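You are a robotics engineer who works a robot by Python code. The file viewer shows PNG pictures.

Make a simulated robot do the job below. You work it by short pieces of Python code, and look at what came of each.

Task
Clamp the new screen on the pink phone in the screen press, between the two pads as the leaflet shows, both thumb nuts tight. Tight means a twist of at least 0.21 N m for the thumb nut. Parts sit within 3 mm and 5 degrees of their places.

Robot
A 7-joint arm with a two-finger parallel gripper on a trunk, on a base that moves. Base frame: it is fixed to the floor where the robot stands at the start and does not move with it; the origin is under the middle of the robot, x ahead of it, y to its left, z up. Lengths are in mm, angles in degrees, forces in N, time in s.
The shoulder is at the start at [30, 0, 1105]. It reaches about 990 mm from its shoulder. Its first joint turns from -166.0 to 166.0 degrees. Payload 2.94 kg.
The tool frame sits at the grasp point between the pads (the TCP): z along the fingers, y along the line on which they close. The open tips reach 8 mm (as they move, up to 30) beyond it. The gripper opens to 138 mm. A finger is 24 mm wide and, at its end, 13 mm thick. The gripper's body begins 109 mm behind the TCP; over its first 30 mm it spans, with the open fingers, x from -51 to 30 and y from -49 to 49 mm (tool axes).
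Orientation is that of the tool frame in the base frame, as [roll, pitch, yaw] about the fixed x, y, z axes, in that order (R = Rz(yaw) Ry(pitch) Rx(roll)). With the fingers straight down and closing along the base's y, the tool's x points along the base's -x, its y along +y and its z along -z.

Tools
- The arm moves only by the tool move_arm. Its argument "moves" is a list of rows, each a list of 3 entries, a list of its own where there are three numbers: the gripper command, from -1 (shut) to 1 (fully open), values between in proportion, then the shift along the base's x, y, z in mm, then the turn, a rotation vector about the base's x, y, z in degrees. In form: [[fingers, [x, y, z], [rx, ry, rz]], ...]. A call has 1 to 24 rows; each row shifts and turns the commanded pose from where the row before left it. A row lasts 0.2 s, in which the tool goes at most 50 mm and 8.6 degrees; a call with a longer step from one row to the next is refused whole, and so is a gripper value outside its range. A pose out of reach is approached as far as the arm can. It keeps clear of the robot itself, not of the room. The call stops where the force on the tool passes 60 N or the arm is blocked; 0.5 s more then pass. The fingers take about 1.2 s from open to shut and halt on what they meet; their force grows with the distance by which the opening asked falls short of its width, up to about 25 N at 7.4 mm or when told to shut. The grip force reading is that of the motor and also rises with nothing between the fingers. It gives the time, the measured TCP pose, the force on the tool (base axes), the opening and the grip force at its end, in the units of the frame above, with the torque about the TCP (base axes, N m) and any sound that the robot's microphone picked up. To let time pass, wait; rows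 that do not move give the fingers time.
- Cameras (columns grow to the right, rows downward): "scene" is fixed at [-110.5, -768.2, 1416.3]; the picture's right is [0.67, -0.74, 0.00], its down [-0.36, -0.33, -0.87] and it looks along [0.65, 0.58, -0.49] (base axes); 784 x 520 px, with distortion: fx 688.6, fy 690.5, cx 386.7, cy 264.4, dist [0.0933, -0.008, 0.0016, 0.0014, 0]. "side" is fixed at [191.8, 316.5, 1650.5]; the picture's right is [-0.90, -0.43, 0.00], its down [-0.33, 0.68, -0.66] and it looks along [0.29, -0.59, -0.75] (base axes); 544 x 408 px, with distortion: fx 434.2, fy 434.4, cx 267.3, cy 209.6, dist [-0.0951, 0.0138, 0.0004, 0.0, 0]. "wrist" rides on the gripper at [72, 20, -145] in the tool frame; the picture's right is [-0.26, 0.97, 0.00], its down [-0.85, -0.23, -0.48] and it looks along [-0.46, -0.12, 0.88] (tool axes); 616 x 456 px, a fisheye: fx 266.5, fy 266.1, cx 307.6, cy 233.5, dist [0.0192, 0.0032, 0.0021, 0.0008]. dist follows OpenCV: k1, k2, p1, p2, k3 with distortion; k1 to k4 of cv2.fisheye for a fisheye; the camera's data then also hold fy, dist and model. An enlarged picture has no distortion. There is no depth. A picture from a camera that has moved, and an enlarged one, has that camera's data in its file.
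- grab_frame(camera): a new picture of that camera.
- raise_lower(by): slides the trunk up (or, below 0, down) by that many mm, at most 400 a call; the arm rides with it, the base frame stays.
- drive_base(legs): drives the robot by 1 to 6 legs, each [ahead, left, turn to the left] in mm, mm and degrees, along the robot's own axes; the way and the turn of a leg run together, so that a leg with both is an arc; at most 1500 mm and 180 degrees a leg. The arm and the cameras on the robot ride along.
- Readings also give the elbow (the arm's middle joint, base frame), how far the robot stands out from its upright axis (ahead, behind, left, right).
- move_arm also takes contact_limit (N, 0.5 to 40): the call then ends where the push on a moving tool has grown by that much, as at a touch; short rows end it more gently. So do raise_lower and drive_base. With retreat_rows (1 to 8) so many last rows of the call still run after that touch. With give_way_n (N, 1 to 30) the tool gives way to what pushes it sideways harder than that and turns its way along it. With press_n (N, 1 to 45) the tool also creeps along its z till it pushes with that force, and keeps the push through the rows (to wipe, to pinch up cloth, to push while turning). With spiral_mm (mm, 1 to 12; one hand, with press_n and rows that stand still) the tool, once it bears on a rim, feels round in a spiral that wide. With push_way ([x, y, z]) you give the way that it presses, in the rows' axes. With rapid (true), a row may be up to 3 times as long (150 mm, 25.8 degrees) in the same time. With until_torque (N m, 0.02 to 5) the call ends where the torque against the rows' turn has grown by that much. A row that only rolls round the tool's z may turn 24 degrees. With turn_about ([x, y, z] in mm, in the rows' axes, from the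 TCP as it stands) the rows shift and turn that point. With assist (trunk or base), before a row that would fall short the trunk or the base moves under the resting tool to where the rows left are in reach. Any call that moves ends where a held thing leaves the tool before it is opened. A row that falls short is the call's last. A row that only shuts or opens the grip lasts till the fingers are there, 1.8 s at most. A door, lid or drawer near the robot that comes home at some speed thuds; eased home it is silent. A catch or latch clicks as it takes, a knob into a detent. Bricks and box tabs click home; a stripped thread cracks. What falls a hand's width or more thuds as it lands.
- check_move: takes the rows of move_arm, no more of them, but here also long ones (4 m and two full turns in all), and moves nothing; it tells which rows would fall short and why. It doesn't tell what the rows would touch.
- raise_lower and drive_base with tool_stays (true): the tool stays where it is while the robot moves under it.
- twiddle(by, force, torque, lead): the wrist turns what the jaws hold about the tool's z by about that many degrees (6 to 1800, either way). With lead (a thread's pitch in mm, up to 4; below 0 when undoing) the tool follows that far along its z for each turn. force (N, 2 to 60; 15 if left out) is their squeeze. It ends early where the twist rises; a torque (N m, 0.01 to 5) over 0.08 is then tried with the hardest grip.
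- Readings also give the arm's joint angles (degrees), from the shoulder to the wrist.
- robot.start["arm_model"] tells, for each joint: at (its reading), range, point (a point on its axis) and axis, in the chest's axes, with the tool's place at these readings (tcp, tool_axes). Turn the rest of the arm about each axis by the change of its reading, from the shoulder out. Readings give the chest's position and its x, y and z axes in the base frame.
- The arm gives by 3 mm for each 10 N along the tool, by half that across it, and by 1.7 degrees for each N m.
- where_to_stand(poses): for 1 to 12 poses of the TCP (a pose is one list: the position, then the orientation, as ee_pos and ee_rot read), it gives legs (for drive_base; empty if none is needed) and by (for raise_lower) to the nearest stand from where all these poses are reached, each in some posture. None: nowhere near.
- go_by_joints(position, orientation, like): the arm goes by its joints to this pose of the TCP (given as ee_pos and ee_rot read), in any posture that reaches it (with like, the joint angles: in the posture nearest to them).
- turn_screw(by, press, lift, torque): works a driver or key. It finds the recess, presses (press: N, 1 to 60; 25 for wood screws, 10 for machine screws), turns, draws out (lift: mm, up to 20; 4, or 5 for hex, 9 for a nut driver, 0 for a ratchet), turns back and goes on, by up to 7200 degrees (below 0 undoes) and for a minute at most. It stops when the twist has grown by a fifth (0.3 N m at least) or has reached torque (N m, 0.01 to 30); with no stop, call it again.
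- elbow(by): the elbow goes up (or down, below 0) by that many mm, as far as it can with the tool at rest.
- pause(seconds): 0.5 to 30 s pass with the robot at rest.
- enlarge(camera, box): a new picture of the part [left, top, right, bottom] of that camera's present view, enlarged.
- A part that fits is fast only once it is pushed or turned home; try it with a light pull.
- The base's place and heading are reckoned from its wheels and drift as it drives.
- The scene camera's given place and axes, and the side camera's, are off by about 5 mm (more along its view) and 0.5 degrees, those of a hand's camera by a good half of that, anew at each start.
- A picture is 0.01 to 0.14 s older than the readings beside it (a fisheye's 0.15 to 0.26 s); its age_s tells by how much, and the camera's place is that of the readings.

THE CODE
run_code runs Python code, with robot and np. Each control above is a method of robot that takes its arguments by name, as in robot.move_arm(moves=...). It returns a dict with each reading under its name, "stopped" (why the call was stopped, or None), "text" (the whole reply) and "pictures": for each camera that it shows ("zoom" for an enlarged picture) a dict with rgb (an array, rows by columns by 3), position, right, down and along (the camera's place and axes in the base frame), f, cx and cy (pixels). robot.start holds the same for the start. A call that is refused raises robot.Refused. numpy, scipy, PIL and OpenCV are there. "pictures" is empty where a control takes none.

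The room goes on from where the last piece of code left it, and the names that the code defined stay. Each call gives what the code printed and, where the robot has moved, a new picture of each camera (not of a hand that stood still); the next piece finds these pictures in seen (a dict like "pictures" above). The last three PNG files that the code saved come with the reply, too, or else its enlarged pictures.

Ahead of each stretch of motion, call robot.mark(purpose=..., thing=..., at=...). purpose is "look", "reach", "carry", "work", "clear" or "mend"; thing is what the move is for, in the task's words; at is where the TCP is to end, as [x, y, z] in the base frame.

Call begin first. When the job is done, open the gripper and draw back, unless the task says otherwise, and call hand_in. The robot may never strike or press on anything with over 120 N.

Request:
begin()

```text
The code runs in /workdir/runs/start0.
time_s: 0.0
ee_pos: [258.7, -240.3, 1150.1]
ee_rot: [179.9, 0.1, -179.9]
wrist_force: [0.0, -1.0, -0.2]
wrist_torque: [0.01, -0.02, -0.01]
grip_width: 137.7
grip_force: 0.0
joint angles: [46.3, -8.0, -0.2, 110.9, 0.0, 77.2, -46.4]
elbow: [16.4, 12.0, 1467.3]
trunk travel left (down, up): [-325.0, 129.0]
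robot x, y, heading: [-0.2, 4.9, -0.2]
stands out: [310.0, 283.0, 283.0, 334.0]
chest position: [0.2, 0.4, 1104.2]
chest axes: [[1.0, 0.0, 0.0], [0.0, 1.0, 0.0], [0.0, 0.0, 1.0]]
at 0 s; pictures: scene, wrist, side
```

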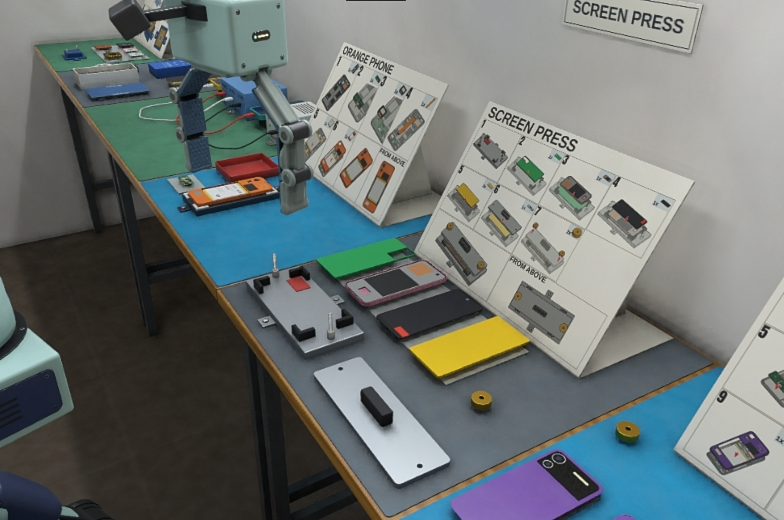

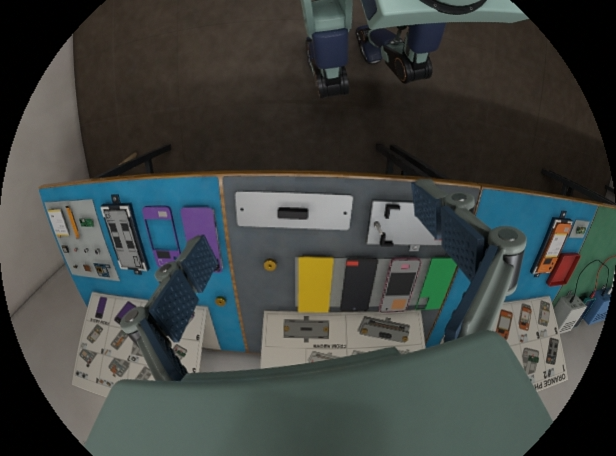

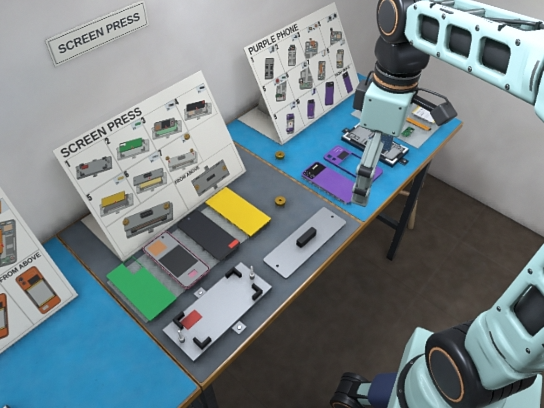

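```python
import cv2
from PIL import Image
print(robot.start.keys())
print(robot.start['arm_model'])
for k,v in robot.start['pictures'].items():
    print(k,{a:b for a,b in v.items() if a!='rgb'})
def save(rgb,name): Image.fromarray(rgb).save(name)
Z={}
def zoom(cam,box,name):
    r=robot.enlarge(camera=cam,box=box)
    p=r['pictures']['zoom']; Z[name]=p
    save(p['rgb'],name+'.png'); return p
p=zoom('scene',[410,95,700,385],'leaf')
print({a:b for a,b in p.items() if a!='rgb'},p['rgb'].shape)
p=zoom('side',[45,65,255,265],'leaf2')
p=zoom('scene',[230,220,550,500],'parts')
```

```text
dict_keys(['stopped', 'text', 'time_s', 'ee_pos', 'ee_rot', 'wrist_force', 'wrist_torque', 'grip_width', 'grip_force', 'joint angles', 'elbow', 'trunk travel left (down, up)', 'robot x, y, heading', 'stands out', 'chest position', 'chest axes', 'pictures', 'arm_model'])
{'at': [46.29, -8.02, -0.16, 110.87, -0.03, 77.15, -46.44], 'range': [[-164.0, 164.0], [-84.0, 118.0], [-147.0, 147.0], [2.0, 147.0], [-164.0, 164.0], [-115.0, 115.0], [-172.0, 172.0]], 'point': [[30.0, 0.0, -140.0], [30.0, 0.0, 0.0], [19.6, 10.9, 106.9], [18.6, 11.8, 361.2], [99.1, -72.9, 369.7], [259.0, -241.0, 316.8], [259.0, -241.0, 246.8]], 'axis': [[0.0, 0.0, -1.0], [0.7228, 0.691, 0.0], [-0.0964, 0.1009, 0.9902], [0.7247, 0.689, 0.0004], [0.6719, -0.7065, -0.2223], [0.7246, 0.6891, -0.0002], [-0.0001, -0.0002, -1.0]], 'slides': [False, False, False, False, False, False, False], 'tcp': [259.0, -241.1, 44.8], 'tool_axes': [[-1.0, 0.0, 0.0001], [0.0, 1.0, -0.0002], [-0.0001, -0.0002, -1.0]]}
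scene {'position': array([-110.5, -768.2, 1416.3]), 'right': array([ 0.6711, -0.7414,  0.    ]), 'down': array([-0.3649, -0.3303, -0.8705]), 'along': array([ 0.6454,  0.5842, -0.4922]), 'f': 688.6, 'cx': 386.7, 'cy': 264.4, 'fy': 690.5, 'dist': array([ 0.0933, -0.008 ,  0.0016,  0.0014,  0.    ]), 'model': 'radial', 'age_s': 0.046}
wrist {'position': array([ 187.5, -220.7, 1295.5]), 'right': array([2.616e-01, 9.652e-01, 9.000e-04]), 'down': array([ 0.8489, -0.2306,  0.4755]), 'along': array([ 0.4592, -0.1237, -0.8797]), 'f': 266.5, 'cx': 307.6, 'cy': 233.5, 'fy': 266.1, 'dist': array([0.0192, 0.0032, 0.0021, 0.0008]), 'model': 'fisheye', 'age_s': 0.192}
side {'position': array([ 191.8,  316.5, 1650.5]), 'right': array([-0.9005, -0.4349,  0.    ]), 'down': array([-0.3275,  0.6781, -0.658 ]), 'along': array([ 0.2862, -0.5925, -0.753 ]), 'f': 434.2, 'cx': 267.3, 'cy': 209.6, 'fy': 434.4, 'dist': array([-0.0951,  0.0138,  0.0004,  0.    ,  0.    ]), 'model': 'radial', 'age_s': 0.045}
{'position': array([-110.5, -768.2, 1416.3]), 'right': array([ 0.6711, -0.7414,  0.    ]), 'down': array([-0.3649, -0.3303, -0.8705]), 'along': array([ 0.6454,  0.5842, -0.4922]), 'f': 1244.8, 'cx': 93.5, 'cy': 303.9, 'age_s': 0.046} (521, 784, 3)
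at 0 s; pictures: leaf.png, leaf2.png, parts.png
```

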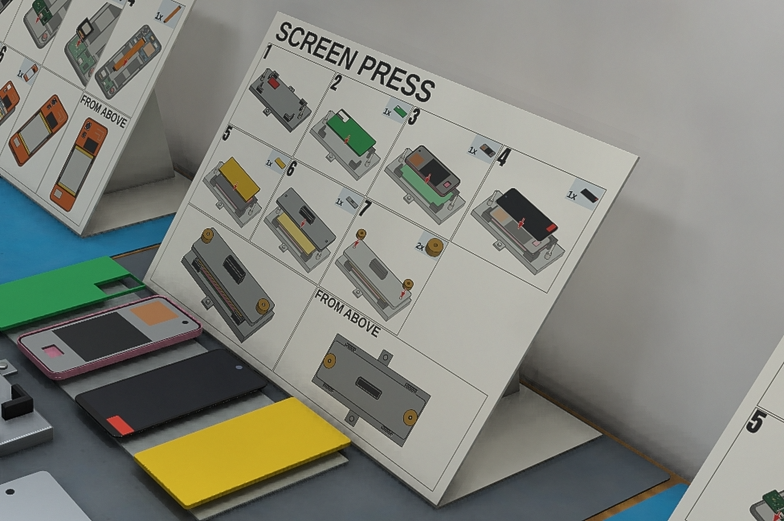

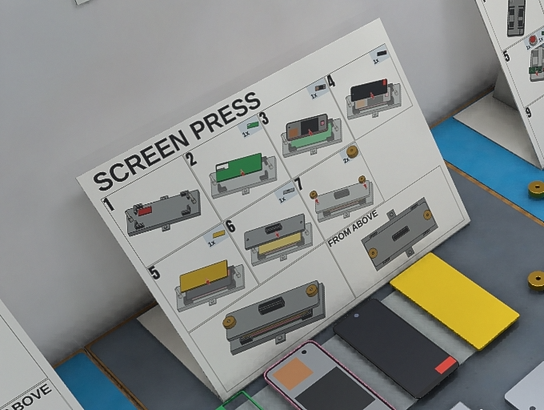

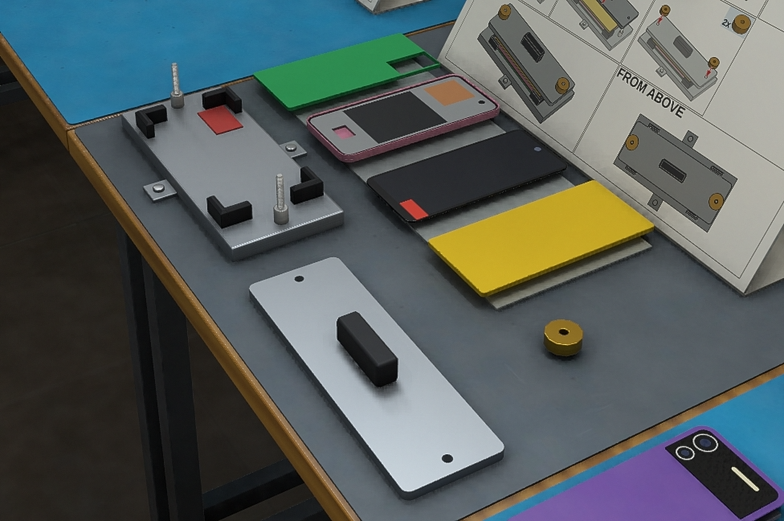

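```python
p=zoom('scene',[455,115,575,195],'l1')
p=zoom('scene',[540,160,680,255],'l2')
p=zoom('scene',[430,175,600,290],'l3')
```

```text
at 0 s; pictures: l1.png, l2.png, l3.png
```

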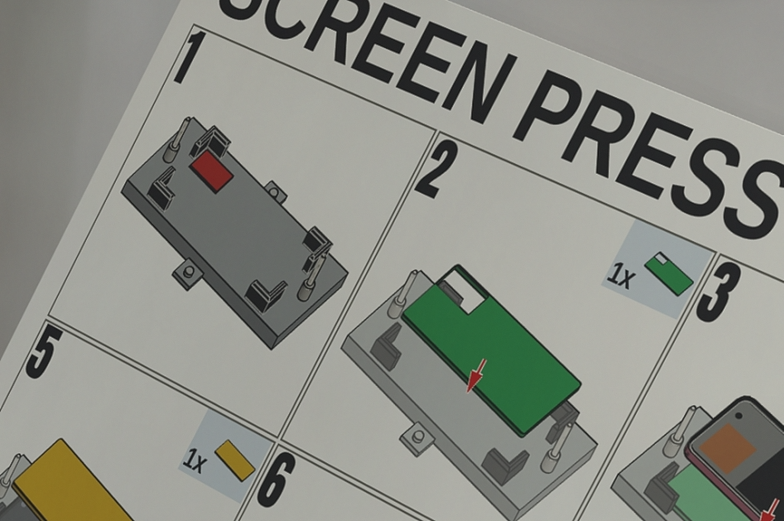

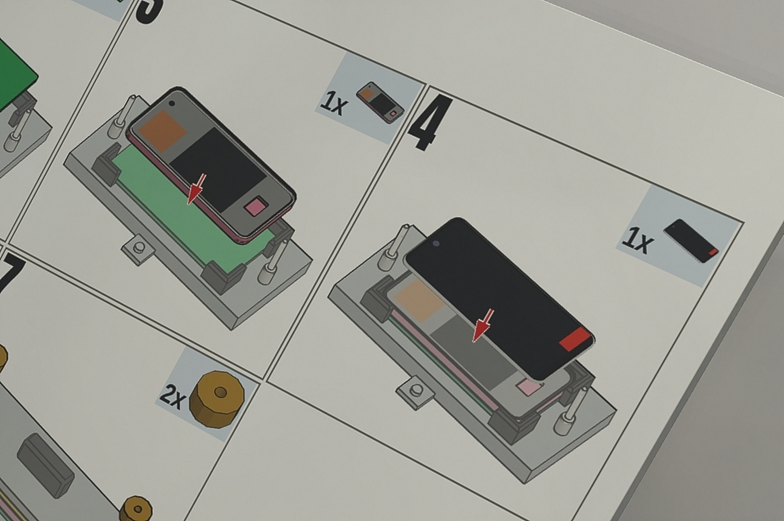

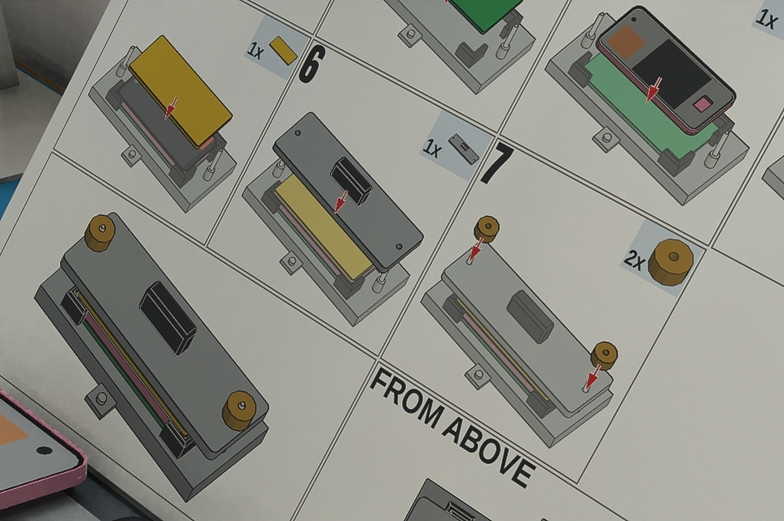

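```python
p=zoom('side',[65,125,160,196],'l4')
p=zoom('side',[140,88,230,156],'l5')
p=zoom('side',[95,150,235,255],'l6')
```

```text
at 0 s; pictures: l4.png, l5.png, l6.png
```

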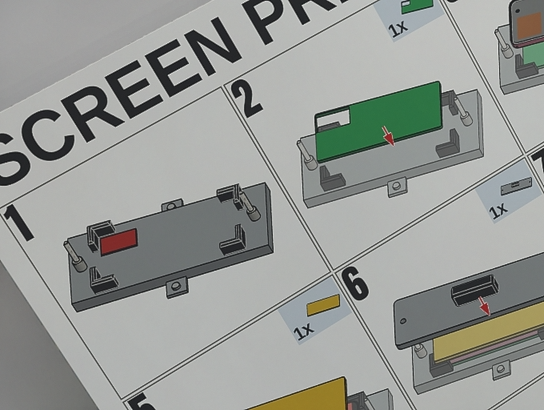

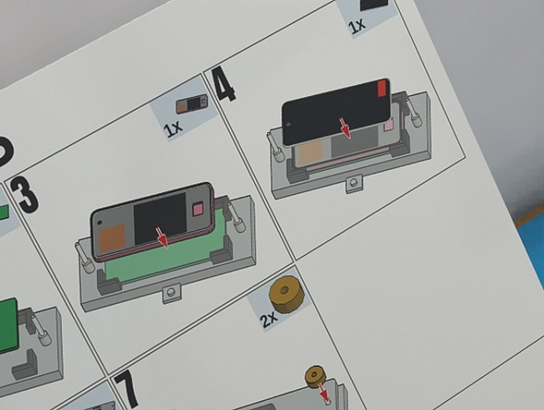

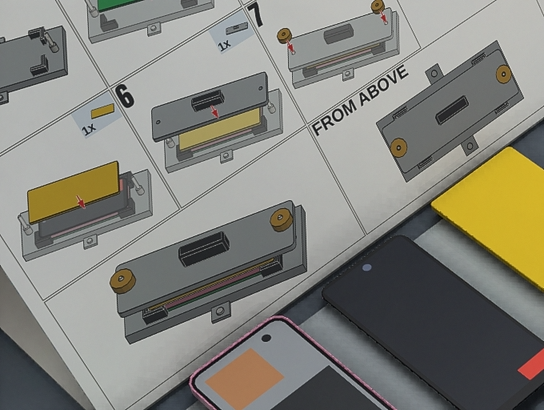

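```python
p=zoom('scene',[235,245,385,365],'sp')
p=zoom('side',[155,255,285,368],'dp')
p=zoom('wrist',[350,180,470,270],'wp')
```

```text
at 0 s; pictures: sp.png, dp.png, wp.png
```

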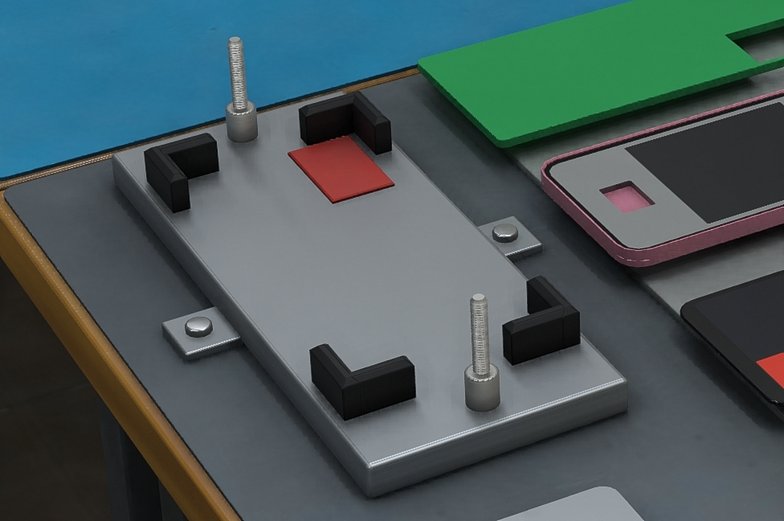

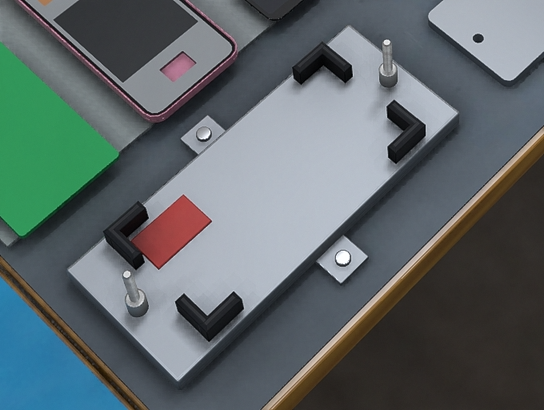

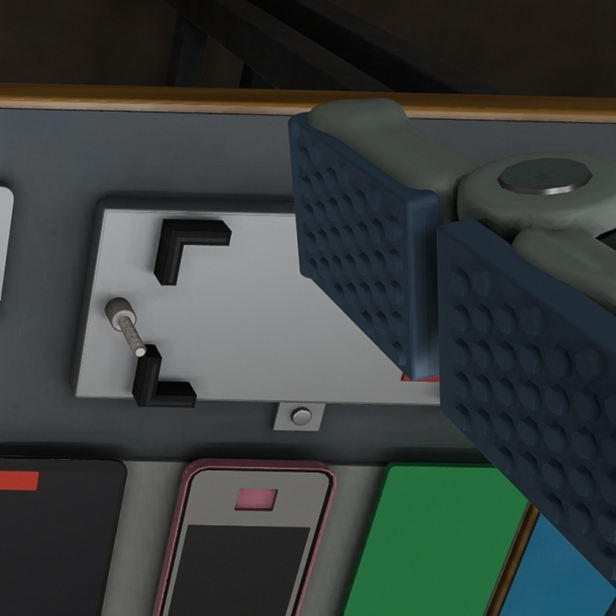

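```python
p=zoom('scene',[305,228,545,392],'sr')
p=zoom('side',[100,180,285,325],'dr')
p=zoom('wrist',[285,225,470,335],'wr')
```

```text
at 0 s; pictures: sr.png, dr.png, wr.png
```

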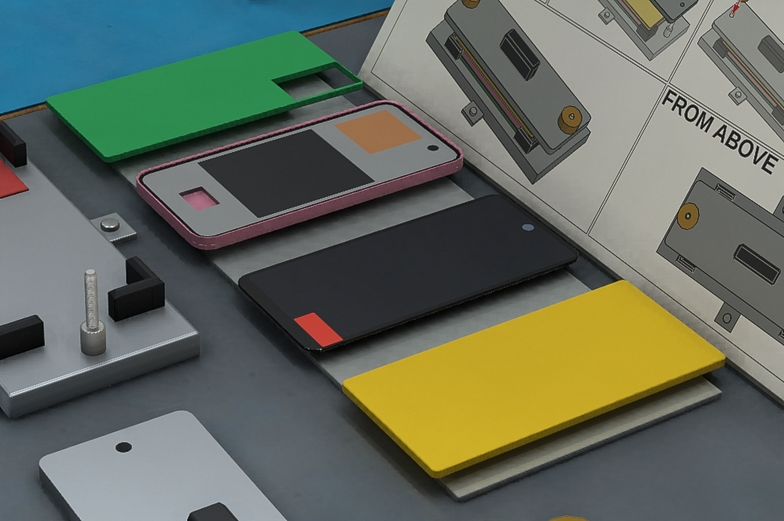

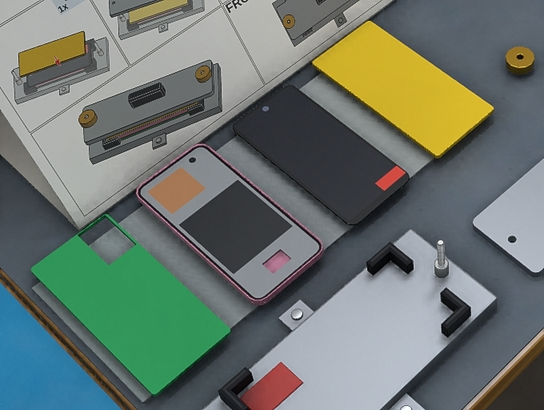

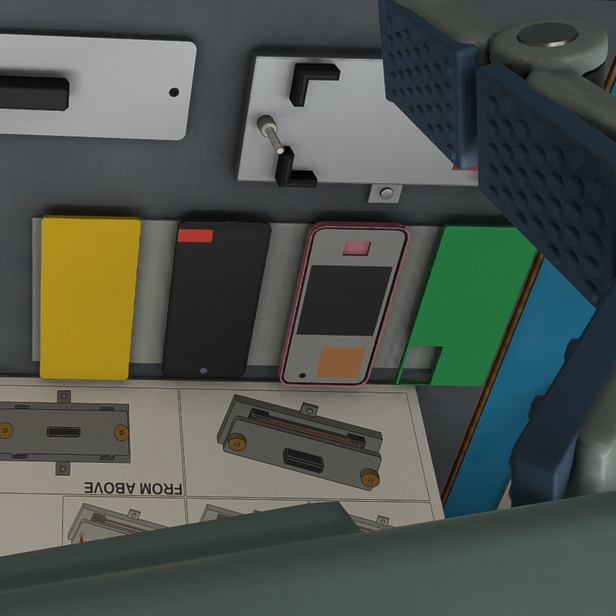

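```python
p=zoom('scene',[305,350,505,495],'spl')
p=zoom('side',[255,140,355,285],'dpl')
p=zoom('wrist',[205,180,365,315],'wpl')
```

```text
at 0 s; pictures: spl.png, dpl.png, wpl.png
```

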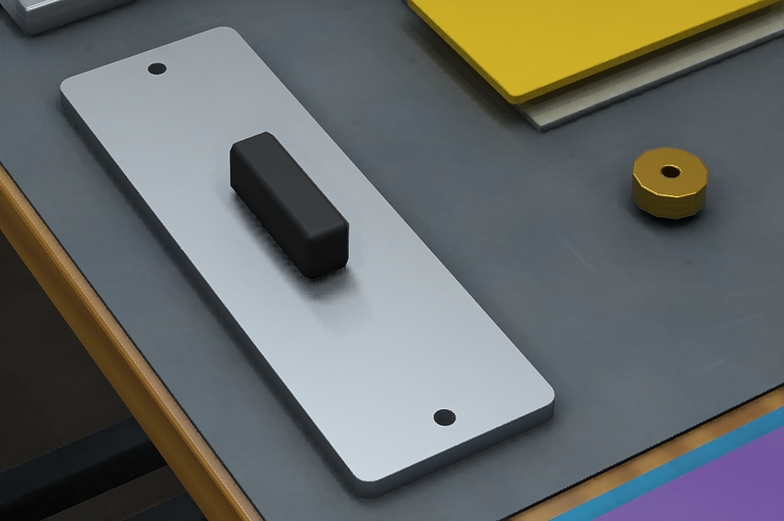

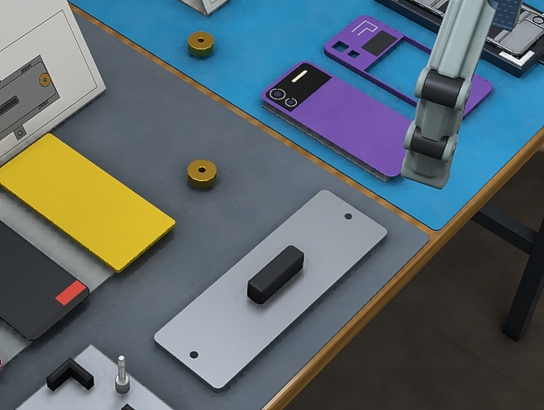

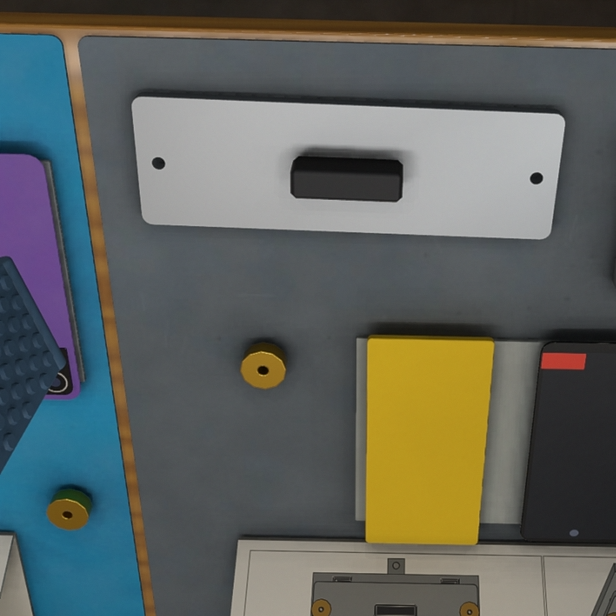

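```python
p=zoom('scene',[420,360,550,447],'sn1')
p=zoom('scene',[565,390,695,477],'sn2')
p=zoom('side',[235,143,325,211],'dn')
for k,v in Z.items(): print(k,v['rgb'].shape,v['f'],v['cx'],v['cy'],v['along'],v['right'])
```

```text
leaf (521, 784, 3) 1244.8 93.5 303.9 [ 0.6454  0.5842 -0.4922] [ 0.6711 -0.7414  0.    ]
leaf2 (410, 544, 3) 859.6 512.5 296.9 [ 0.2862 -0.5925 -0.753 ] [-0.9005 -0.4349  0.    ]
parts (521, 784, 3) 1297.1 386.0 83.3 [ 0.6454  0.5842 -0.4922] [ 0.6711 -0.7414  0.    ]
l1 (521, 784, 3) 4500.4 -440.1 969.5 [ 0.6454  0.5842 -0.4922] [ 0.6711 -0.7414  0.    ]
l2 (521, 784, 3) 3811.3 -826.8 572.6 [ 0.6454  0.5842 -0.4922] [ 0.6711 -0.7414  0.    ]
l3 (521, 784, 3) 3128.8 -186.0 404.5 [ 0.6454  0.5842 -0.4922] [ 0.6711 -0.7414  0.    ]
l4 (410, 544, 3) 2375.0 1134.4 479.3 [ 0.2862 -0.5925 -0.753 ] [-0.9005 -0.4349  0.    ]
l5 (410, 544, 3) 2546.6 760.9 724.5 [ 0.2862 -0.5925 -0.753 ] [-0.9005 -0.4349  0.    ]
l6 (410, 544, 3) 1652.7 666.9 232.4 [ 0.2862 -0.5925 -0.753 ] [-0.9005 -0.4349  0.    ]
sp (521, 784, 3) 3002.3 725.1 84.1 [ 0.6454  0.5842 -0.4922] [ 0.6711 -0.7414  0.    ]
dp (410, 544, 3) 1534.1 442.3 -160.5 [ 0.2862 -0.5925 -0.753 ] [-0.9005 -0.4349  0.    ]
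wp (616, 616, 3) 1138.0 -182.7 350.4 [ 0.4592 -0.1237 -0.8797] [2.616e-01 9.652e-01 9.000e-04]
sr (521, 784, 3) 2199.1 271.0 115.7 [ 0.6454  0.5842 -0.4922] [ 0.6711 -0.7414  0.    ]
dr (410, 544, 3) 1203.1 484.0 83.2 [ 0.2862 -0.5925 -0.753 ] [-0.9005 -0.4349  0.    ]
wr (616, 616, 3) 751.9 66.6 149.6 [ 0.4592 -0.1237 -0.8797] [2.616e-01 9.652e-01 9.000e-04]
spl (521, 784, 3) 2517.2 325.7 -310.3 [ 0.6454  0.5842 -0.4922] [ 0.6711 -0.7414  0.    ]
dpl (410, 544, 3) 1219.0 165.3 196.5 [ 0.2862 -0.5925 -0.753 ] [-0.9005 -0.4349  0.    ]
wpl (616, 616, 3) 958.9 399.8 251.4 [ 0.4592 -0.1237 -0.8797] [2.616e-01 9.652e-01 9.000e-04]
sn1 (521, 784, 3) 4164.0 -197.5 -571.7 [ 0.6454  0.5842 -0.4922] [ 0.6711 -0.7414  0.    ]
sn2 (521, 784, 3) 4160.0 -1047.9 -738.9 [ 0.6454  0.5842 -0.4922] [ 0.6711 -0.7414  0.    ]
dn (410, 544, 3) 2605.4 195.4 401.1 [ 0.2862 -0.5925 -0.753 ] [-0.9005 -0.4349  0.    ]
at 0 s; pictures: sn1.png, sn2.png, dn.png
```

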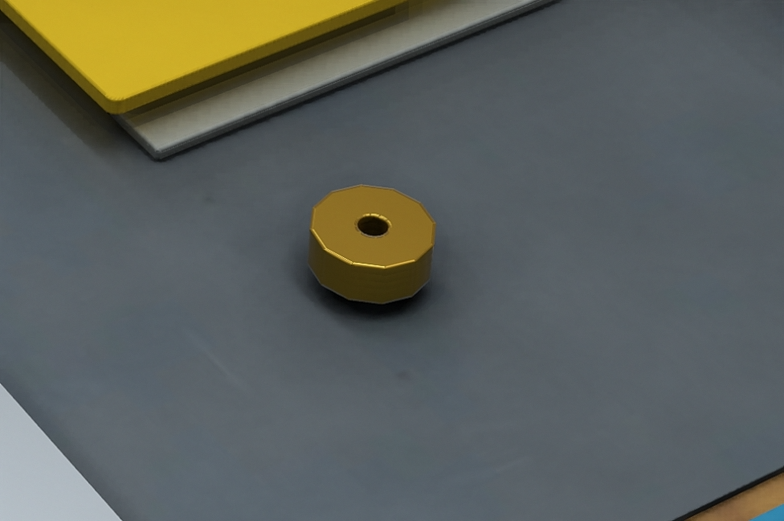

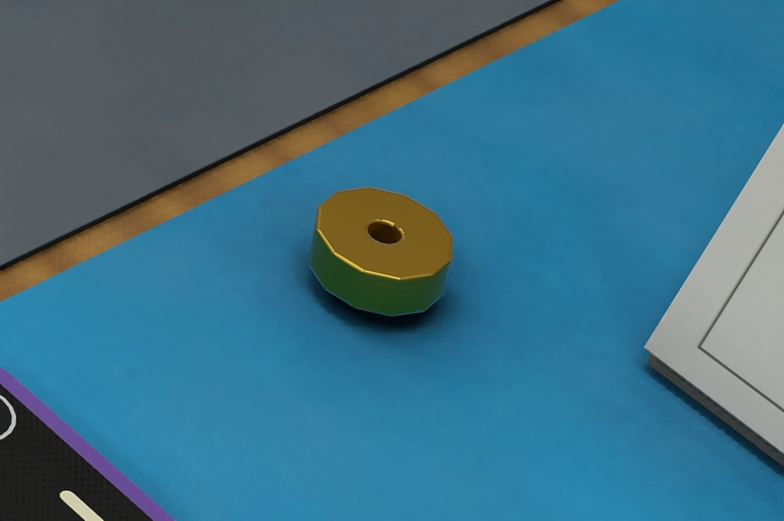

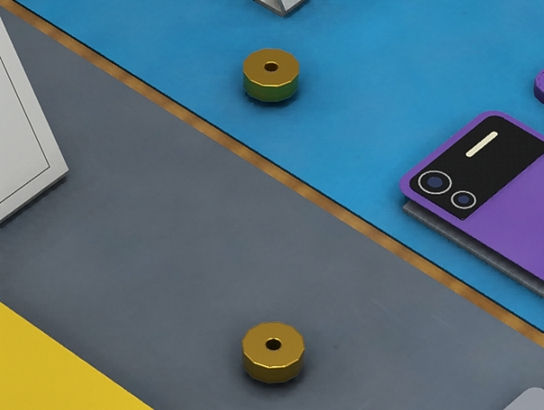

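```python
from scipy.spatial.transform import Rotation as Rot
from scipy.optimize import least_squares
np.set_printoptions(precision=2,suppress=True,linewidth=160)
def camR(p):
    R=np.array([p['right'],p['down'],p['along']],float)
    u,s,vt=np.linalg.svd(R); return u@vt
def camof(n): return {'s':'scene','d':'side','w':'wrist'}[n[0]]
obs={
'nut1':{'sn1':(373.5,225.5),'dn':(273.5,344),'wpl':(263,370)},
'nut2':{'sn2':(385,232),'dn':(271,66.5),'wpl':(67.5,515)},
'holeA':{'spl':(157,68.5),'dpl':(194,354.5),'wpl':(536.5,178.5)},
'holeB':{'spl':(444.5,417.5),'dpl':(348.5,216),'wpl':(158.5,163)},
'studB':{'sp':(478,297),'dp':(387.5,43),'wp':(140.5,352)},
'studA':{'sp':(235.5,40),'dp':(127,274)},
'tabF':{'sp':(505,231),'dp':(204,134),'wp':(302,417)},
'tabN':{'sp':(198.5,325),'dp':(343,258)},
'phcam':{'sr':(433,148),'dr':(192,160),'wr':(302,375.5)},
'sccam':{'sr':(528.5,227.5),'dr':(266,109.5),'wr':(203.5,371)},
'red1':{'sp':(288.5,153.5),'dp':(159,268.5)},
'red2':{'sp':(333,201.5),'dp':(211.5,221)},
'red3':{'sp':(394.5,184.5),'dp':(185,194.5)},
'baseFB':{'sp':(626,379),'dp':(349.5,26),'wp':(77,396)},
'baseNB':{'sp':(369,466),'dp':(459,113),'wp':(104,209.5)},
'bat1':{'sr':(198,161.5),'dr':(234,273),'wr':(392.5,267)},
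'bat2':{'sr':(257,217.5),'dr':(293,228),'wr':(311.5,265.5)},
'bat3':{'sr':(374,181),'dr':(238,181),'wr':(298.5,334.5)},
'bat4':{'sr':(311,129.5),'dr':(180,224),'wr':(375.5,336)},
}
def proj(p,X,corr=None):
    R=camR(p); c=np.array(p['position'],float)
    if corr is not None:
        R=R@Rot.from_rotvec(np.radians(corr[3:6])).as_matrix().T; c=c+corr[:3]
    q=(np.asarray(X,float)-c)@R.T
    return np.stack([p['f']*q[...,0]/q[...,2]+p['cx'],p['f']*q[...,1]/q[...,2]+p['cy']],-1)
def ray(p,uv,corr=None):
    R=camR(p); c=np.array(p['position'],float)
    if corr is not None:
        R=R@Rot.from_rotvec(np.radians(corr[3:6])).as_matrix().T; c=c+corr[:3]
    d=np.array([(uv[0]-p['cx'])/p['f'],(uv[1]-p['cy'])/p['f'],1])@R
    return c,d/np.linalg.norm(d)
def tri(rs):
    A=np.zeros((3,3));b=np.zeros(3)
    for c,d in rs:
        M=np.eye(3)-np.outer(d,d);A+=M;b+=M@c
    return np.linalg.solve(A,b)
names=list(obs)
X0=np.array([tri([ray(Z[k],uv) for k,uv in obs[n].items()]) for n in names])
cams=['scene','side','wrist']
def res(x):
    C=dict(zip(cams,x[:18].reshape(3,6)));X=x[18:].reshape(-1,3);r=[]
    for i,n in enumerate(names):
        for k,uv in obs[n].items(): r+=list((proj(Z[k],X[i],C[camof(k)])-uv)/0.8)
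    for c in cams:
        s=0.55 if c=='wrist' else 1
        r+=list(C[c][:3]/(3.5*s))+list(C[c][3:]/(0.35*s))
    return np.array(r)
s=least_squares(res,np.r_[np.zeros(18),X0.ravel()])
CC=dict(zip(cams,s.x[:18].reshape(3,6)));print(CC)
P=dict(zip(names,s.x[18:].reshape(-1,3)))
for i,n in enumerate(names): print(n,X0[i],P[n],[np.round(proj(Z[k],P[n],CC[camof(k)])-uv,1) for k,uv in obs[n].items()])
```

```text
{'scene': array([-1.46, -0.56, -2.  , -0.19, -0.26,  0.32]), 'side': array([-0.93, -3.1 ,  3.21, -0.1 ,  0.02,  0.03]), 'wrist': array([ 0.72,  1.11, -0.37, -0.12,  0.13, -0.1 ])}
nut1 [ 494.46 -387.54  816.61] [ 491.62 -388.65  820.58] [array([-0.1,  0.1]), array([0.1, 0.1]), array([0.1, 0.6])]
nut2 [ 570.78 -551.32  816.37] [ 567.59 -551.32  820.89] [array([ 0.2, -0.1]), array([0.3, 0.6]), array([-0. ,  0.2])]
holeA [ 416.62 -202.07  810.5 ] [ 413.88 -204.4   813.7 ] [array([ 0.2, -0.1]), array([0.1, 0. ]), array([ 0.1, -0.2])]
holeB [ 353.26 -399.46  809.98] [ 351.23 -401.07  813.22] [array([ 0., -0.]), array([0.1, 0.2]), array([-0.,  0.])]
studB [ 453.18 -144.68  859.15] [ 450.14 -147.11  862.14] [array([ 0.1, -0.1]), array([-0.3, -0.2]), array([-0.1, -0.4])]
studA [512.94  53.58 860.73] [509.32  50.16 862.51] [array([ 0.3, -0.2]), array([0.3, 0.4])]
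tabF [542.02 -63.24 809.16] [538.39 -66.06 812.35] [array([0.1, 0.2]), array([ 0.2, -0.2]), array([0.4, 0.1])]
tabN [424.17 -26.63 810.  ] [420.99 -30.62 811.8 ] [array([ 0.1, -0.1]), array([0.2, 0.2])]
phcam [ 700.49 -149.43  819.85] [ 695.63 -151.28  823.87] [array([0.3, 0.1]), array([0.5, 0.2]), array([0.6, 0.2])]
sccam [ 677.25 -229.97  814.79] [ 672.85 -231.48  818.95] [array([-0.1,  0.1]), array([-0.3, -0.6]), array([ 0. , -0.4])]
red1 [514.76  28.96 819.04] [511.21  25.44 821.08] [array([ 0.2, -0.2]), array([0.3, 0.4])]
red2 [503.2  -10.12 818.72] [499.73 -13.66 820.93] [array([ 0.2, -0.1]), array([0.2, 0.3])]
red3 [526.84 -18.25 818.65] [523.36 -21.67 821.12] [array([-0.1,  0.1]), array([-0.1, -0.1])]
baseFB [ 495.94 -170.77  815.85] [ 492.87 -173.11  819.25] [array([-0.8,  0.4]), array([-0.6, -0.5]), array([-0.3,  0.7])]
baseNB [ 402.85 -142.95  815.93] [ 400.14 -145.69  819.03] [array([0. , 0.4]), array([ 0.1, -0.7]), array([ 0.6, -0. ])]
bat1 [602.8  -67.84 821.38] [598.8  -70.46 824.72] [array([-0.1,  0.2]), array([ 0.1, -0. ]), array([0.1, 0.4])]
bat2 [ 584.53 -127.59  820.  ] [ 580.54 -129.89  823.72] [array([0.2, 0.3]), array([-0.2, -1.3]), array([ 1., -1.])]
bat3 [ 652.44 -147.54  820.19] [ 648.3  -149.63  823.75] [array([-0.3, -0.2]), array([-0.7, -0.2]), array([-0.8, -0.4])]
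bat4 [670.13 -87.65 821.24] [665.99 -90.05 824.34] [array([-0.5, -0.9]), array([-0.7,  0.9]), array([-2.1, -0. ])]
at 0 s; pictures: none, as the robot has not moved
```

```python
def T(d): 
    return tri([ray(Z[k],uv,CC[camof(k)]) for k,uv in d.items()])
def onz(k,uv,z):
    c,d=ray(Z[k],uv,CC[camof(k)]); return c+d*(z-c[2])/d[2]
pc=(P['studA']+P['studB'])/2
v=(P['studA']-P['studB']); v[2]=0; print(np.linalg.norm(v)); v/=np.linalg.norm(v); u=np.array([v[1],-v[0],0]); yawP=np.degrees(np.arctan2(u[1],u[0])); print(pc,yawP)
def loc(X): return np.array([(X-pc)@u,(X-pc)@v,X[2]])
for n,d in {
'g_nl':{'sr':(46,98.5),'dr':(154,393)},
'g_nr':{'sr':(106,159),'dr':(230,331)},
'g_fl':{'sr':(297,30),'dr':(30.5,270)},
'g_fr':{'sr':(364,82),'dr':(107,212.5)},
'y_nl':{'sr':(342,382),'dr':(440,156),'wr':(141,217)},
'y_nr':{'sr':(435,474),'dr':(494,108),'wr':(41,215)},
'y_fl':{'sr':(623,279),'dr':(312,62),'wr':(127.5,380)},
'y_fr':{'sr':(727,358),'dr':(367,20),'wr':(39.5,379)},
'rack':{'sr':(459,498),'wr':(33,217)},
}.items():
    X=T(d);print(n,X,loc(X))
for n in P: print(n,loc(P[n]))
def ortho(p,corr,z,u0,u1,v0,v1,s=4,org=None,U=None,V=None):
    org=pc if org is None else org; U=u if U is None else U; V=v if V is None else V
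    # picture: up=+u, left=+v
    uu=np.arange(u1,u0,-1/s);vv=np.arange(v1,v0,-1/s)
    X=org[None,None,:]+uu[:,None,None]*U+vv[None,:,None]*V; X[...,2]=z
    m=proj(p,X,corr).astype(np.float32)
    im=cv2.remap(p['rgb'],m[...,0],m[...,1],cv2.INTER_CUBIC)
    return im
def grid(im,u0,u1,v0,v1,s,step=10):
    im=im.copy();ov=im.copy()
    for a in range(int(np.ceil(u0/step))*step,int(u1)+1,step):
        y=int(round((u1-a)*s));cv2.line(ov,(0,y),(im.shape[1],y),(0,255,255),1);cv2.putText(im,str(a),(0,y),0,0.35,(255,255,0));cv2.putText(ov,str(a),(0,y),0,0.35,(255,255,0))
    for a in range(int(np.ceil(v0/step))*step,int(v1)+1,step):
        x=int(round((v1-a)*s));cv2.line(ov,(x,0),(x,im.shape[0]),(0,255,255),1)
        if a%(2*step)==0: cv2.putText(im,str(a),(x,10),0,0.35,(255,255,0));cv2.putText(ov,str(a),(x,10),0,0.35,(255,255,0))
    return cv2.addWeighted(im,0.8,ov,0.2,0)
b=(60,235,-270,130)
a1=grid(ortho(Z['dr'],CC['side'],820,*b,s=3),*b,3)
a2=grid(ortho(Z['wr'],CC['wrist'],820,*b,s=3),*b,3)
save(np.vstack([a1,a2]),'o1.png')
b=(-70,70,-125,125)
a1=grid(ortho(Z['dp'],CC['side'],820,*b,s=4),*b,4)
a2=grid(ortho(Z['sp'],CC['scene'],820,*b,s=4),*b,4)
save(np.vstack([a1,a2]),'o2.png')
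```

```text
205.9549254239595
[479.73 -48.48 862.32] -16.697658335893696
g_nl [595.07  42.96 821.75] [ 84.21 120.72 821.75]
g_nr [574.19 -26.71 819.71] [ 84.22  47.99 819.71]
g_fl [751.29  -3.1  821.15] [247.07 121.49 821.15]
g_fr [728.85 -74.78 822.48] [246.17  46.38 822.48]
y_nl [ 505.33 -249.97  821.62] [  82.41 -185.65  821.62]
y_nr [ 485.62 -321.34  819.73] [  84.04 -259.67  819.73]
y_fl [ 662.62 -296.09  822.55] [ 246.32 -184.63  822.55]
y_fr [ 643.67 -367.87  820.79] [ 248.8  -258.83  820.79]
rack [ 491.41 -330.16  808.26] [  92.12 -266.45  808.26]
nut1 [ 109.12 -322.41  820.58]
nut2 [ 228.64 -456.4   820.89]
holeA [ -18.28 -168.27  813.7 ]
holeB [ -21.78 -374.65  813.22]
studB [  -0.   -102.98  862.14]
studA [ -0.   102.98 862.51]
tabF [ 61.24   0.01 812.35]
tabN [-61.39   0.22 811.8 ]
phcam [236.33 -36.44 823.87]
sccam [ 237.56 -119.8   818.95]
red1 [  8.92  79.84 821.08]
red2 [  9.15  39.09 820.93]
red3 [ 34.09  38.21 821.12]
baseFB [  48.39 -115.6   819.25]
baseNB [ -48.3  -115.98  819.03]
bat1 [120.36  13.15 824.72]
bat2 [119.95 -49.02 823.72]
bat3 [190.53 -48.46 823.75]
bat4 [190.35  13.7  824.34]
at 0 s; pictures: o1.png, o2.png
```

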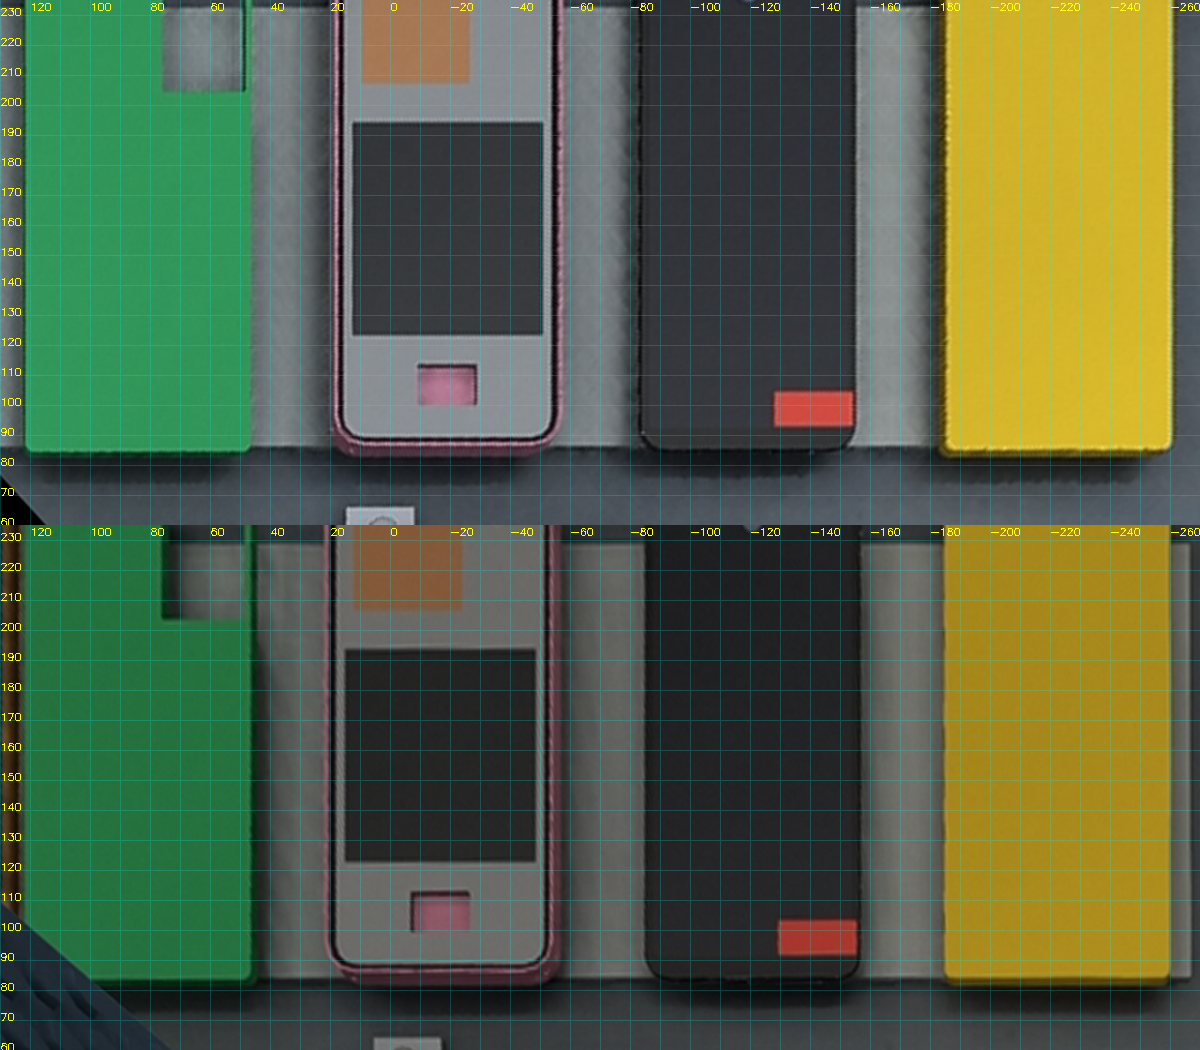

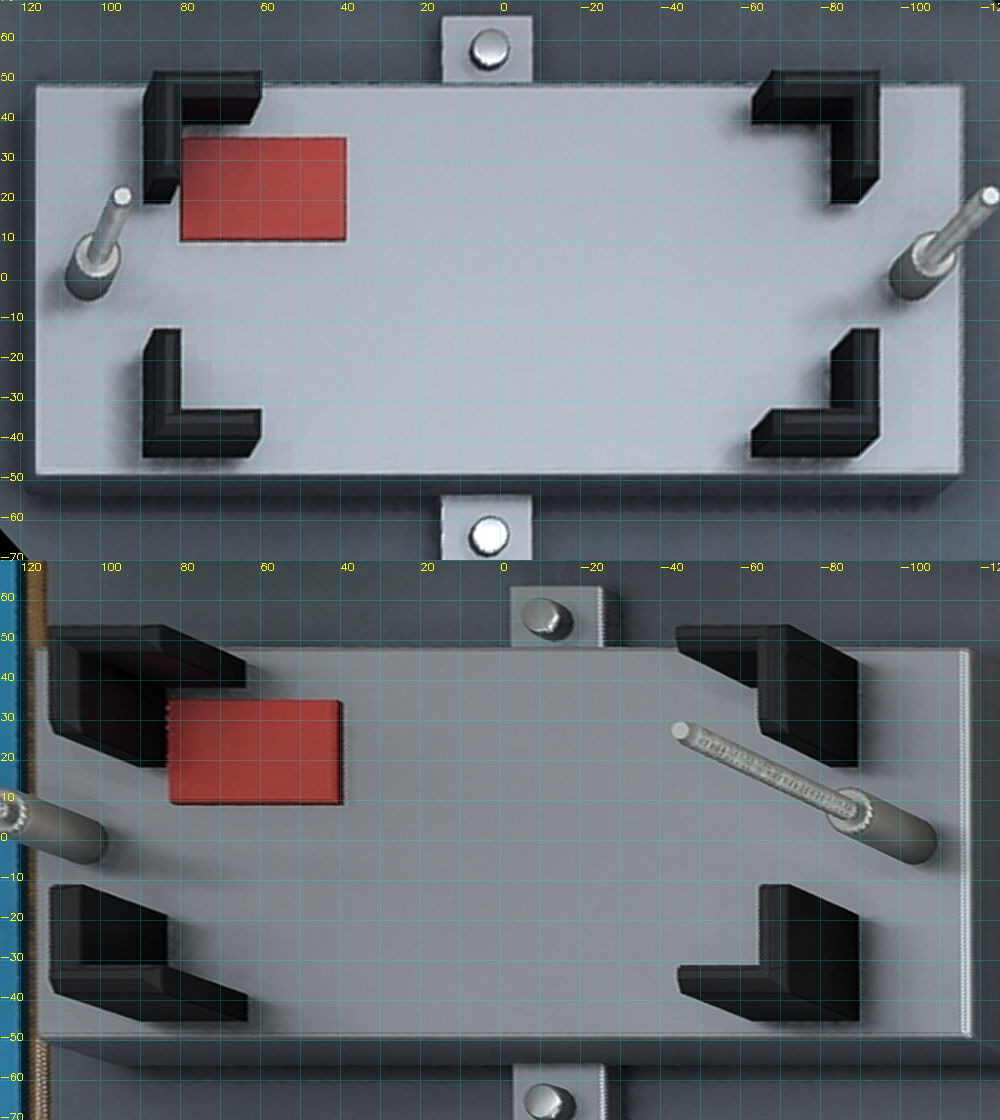

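```python
p=zoom('scene',[170,120,320,220],'sf0')
p=zoom('side',[325,140,415,210],'df0')
p=zoom('scene',[265,290,395,377],'sg')
for k in ['sf0','df0']:
    for sgn in (-1,1):
        print(k,sgn,proj(Z[k],np.array([258.7,-240.3+sgn*69,1150.1-8]),CC[camof(k)]))
```

```text
sf0 -1 [621.92 469.88]
sf0 1 [171.21 270.78]
df0 -1 [351.    62.07]
df0 1 [213.75 359.44]
at 0 s; pictures: sf0.png, df0.png, sg.png
```

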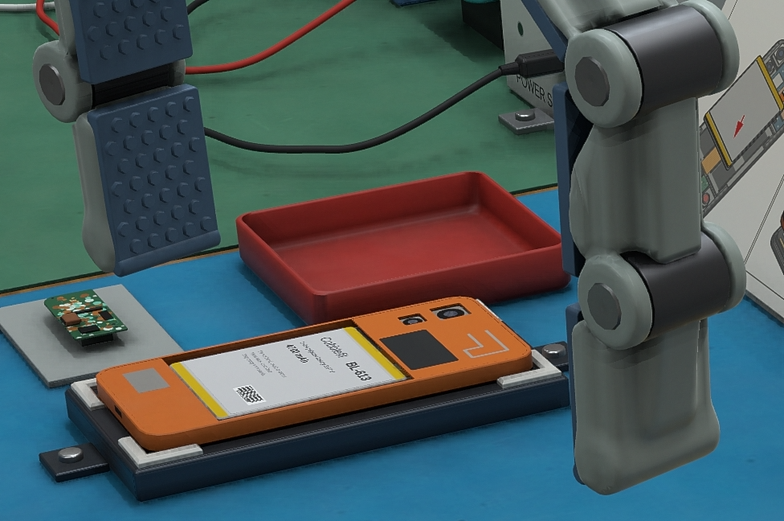

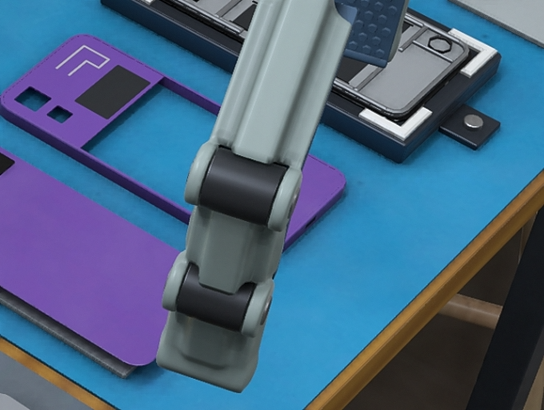

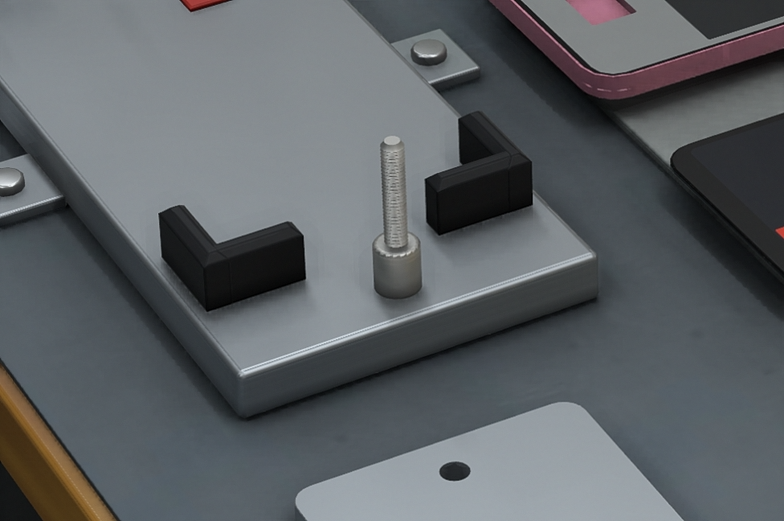

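```python
from scipy.interpolate import PchipInterpolator
last=robot.start
LOG=[]
def W(a,b,z):
    X=pc+a*u+b*v; X[2]=z; return X
def gcmd(w): return float(np.clip(w/69.0-1,-1,1))
def Rof(rot): return Rot.from_euler('xyz',rot,degrees=True)
def Rdown(yaw): return Rof([180,0,yaw])
cmd={'p':np.array(last['ee_pos'],float),'R':Rof(last['ee_rot']),'g':1.0}
def show(r):
    print({k:r[k] for k in ['stopped','time_s','ee_pos','ee_rot','wrist_force','wrist_torque','grip_width','grip_force','joint angles'] if k in r}, 'loc',loc(np.array(r['ee_pos'])))
    for l in r['text'].split('\n'):
        if not any(l.startswith(k) for k in ['time_s','ee_','wrist_','grip_','joint','elbow','trunk','robot x','stands','chest']): print('  >',l)
def plan(pts,R1=None,g=None,step=38,rstep=7.5,rspan=(0,1),gspan=(0,0.6),n=None,round_=25):
    pts=[cmd['p']]+[np.array(q,float) for q in pts]
    # polyline with rounded corners
    dense=[pts[0]]
    for i in range(1,len(pts)-1):
        a,b,c=pts[i-1],pts[i],pts[i+1]
        r1=min(round_,np.linalg.norm(b-a)*0.5);r2=min(round_,np.linalg.norm(c-b)*0.5)
        p0=b+(a-b)/np.linalg.norm(a-b)*r1;p1=b+(c-b)/np.linalg.norm(c-b)*r2
        for t in np.linspace(0,1,12): dense.append((1-t)**2*p0+2*t*(1-t)*b+t*t*p1)
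    dense.append(pts[-1]);dense=np.array(dense)
    S=np.r_[0,np.cumsum(np.linalg.norm(np.diff(dense,axis=0),axis=1)+1e-9)];L=S[-1]
    R0=cmd['R'];R1=R0 if R1 is None else R1
    rv=(R1*R0.inv()).as_rotvec();g0=cmd['g'];g=g0 if g is None else g
    for N in ([n] if n else range(1,60)):
        t=np.arange(N+1)/N
        w=np.minimum(1,np.minimum(np.arange(N)+0.7,N-np.arange(N)-0.5)/2.5); s=np.r_[0,np.cumsum(w)]/w.sum()
        Pp=np.array([np.interp(s*L,S,dense[:,j]) for j in range(3)]).T
        f=np.clip((t-rspan[0])/(rspan[1]-rspan[0]),0,1)
        dp=np.diff(Pp,axis=0);dr=np.diff(f)[:,None]*np.degrees(rv)
        if np.linalg.norm(dp,axis=1).max()<=step and np.linalg.norm(dr,axis=1).max()<=rstep: break
    gg=g0+(g-g0)*np.clip((t[1:]-gspan[0])/(gspan[1]-gspan[0]),0,1)
    return [[float(gg[i]),dp[i].tolist(),dr[i].tolist()] for i in range(N)]
def run(rows,**kw):
    global last
    r=robot.move_arm(moves=rows,**kw);last=r;LOG.append(r)
    if r['stopped'] or any(k in kw for k in ('press_n','give_way_n')):
        cmd['p']=np.array(r['ee_pos'],float);cmd['R']=Rof(r['ee_rot'])
    else:
        for g,d,t in rows: cmd['p']=cmd['p']+d;cmd['R']=Rot.from_rotvec(np.radians(t))*cmd['R']
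    cmd['g']=rows[-1][0]
    show(r);print('cmd',cmd['p'],'err',np.array(r['ee_pos'])-cmd['p']);return r
YPICK=180+yawP; YPUT=YPICK+90
tgt=W(165.5,84.5,868)
rows=plan([tgt+[-40,0,55],tgt],Rdown(YPICK),gcmd(88),step=45,round_=50)
print(len(rows),robot.check_move(moves=rows)['text'])
robot.mark(purpose='reach',thing='green pad',at=tgt.tolist())
r=run(rows)
```

```text
15 every row is in reach
{'stopped': None, 'time_s': 3.5, 'ee_pos': [662.2, -15.9, 865.8], 'ee_rot': [-179.7, -0.2, 163.4], 'wrist_force': [0.4, 0.0, 0.2], 'wrist_torque': [-0.01, 0.02, -0.03], 'grip_width': 87.8, 'grip_force': 0.1, 'joint angles': [7.7, 55.4, 12.1, 65.2, -11.6, 60.9, 21.6]} loc [165.42  83.63 865.8 ]
cmd [662.53 -15.09 868.  ] err [-0.33 -0.81 -2.2 ]
at 3 s; pictures: scene, wrist, side
```

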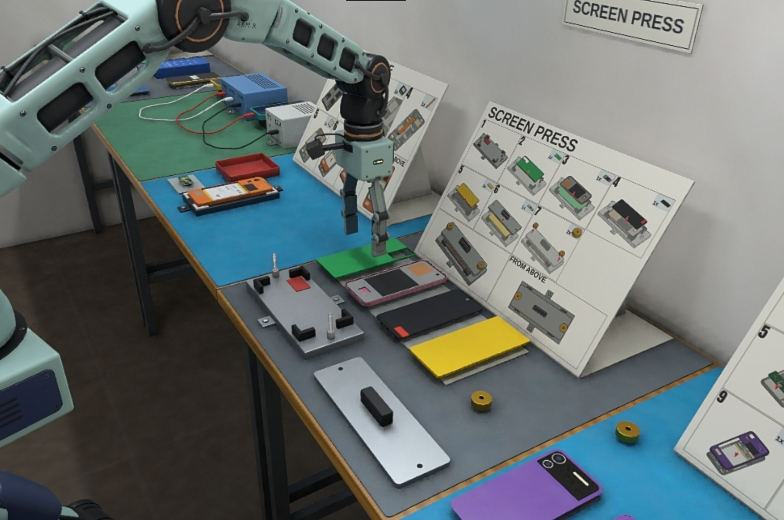

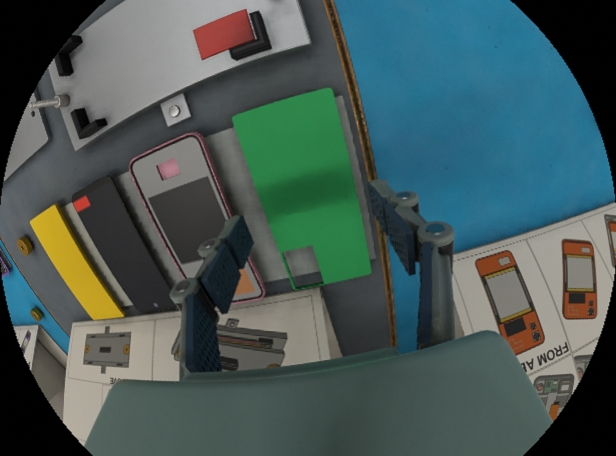

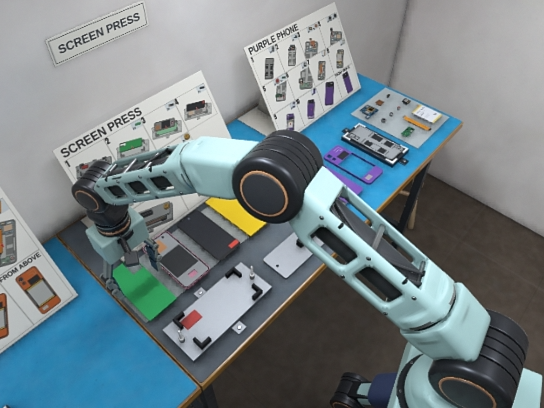

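```python
POSE={}
def zoom(cam,box,name):
    r=robot.enlarge(camera=cam,box=box)
    p=r['pictures']['zoom']; Z[name]=p; POSE[name]=(np.array(last['ee_pos'],float),Rof(last['ee_rot']),last['grip_width'])
    save(p['rgb'],name+'.png'); return p
for k in Z: POSE[k]=(np.array(robot.start['ee_pos'],float),Rof(robot.start['ee_rot']),137.7)
p=zoom('scene',[305,200,435,287],'sf1')
p=zoom('side',[92,245,192,322],'df1')
p=zoom('wrist',[190,70,420,310],'wf1')
```

```text
at 3 s; pictures: sf1.png, df1.png, wf1.png
```

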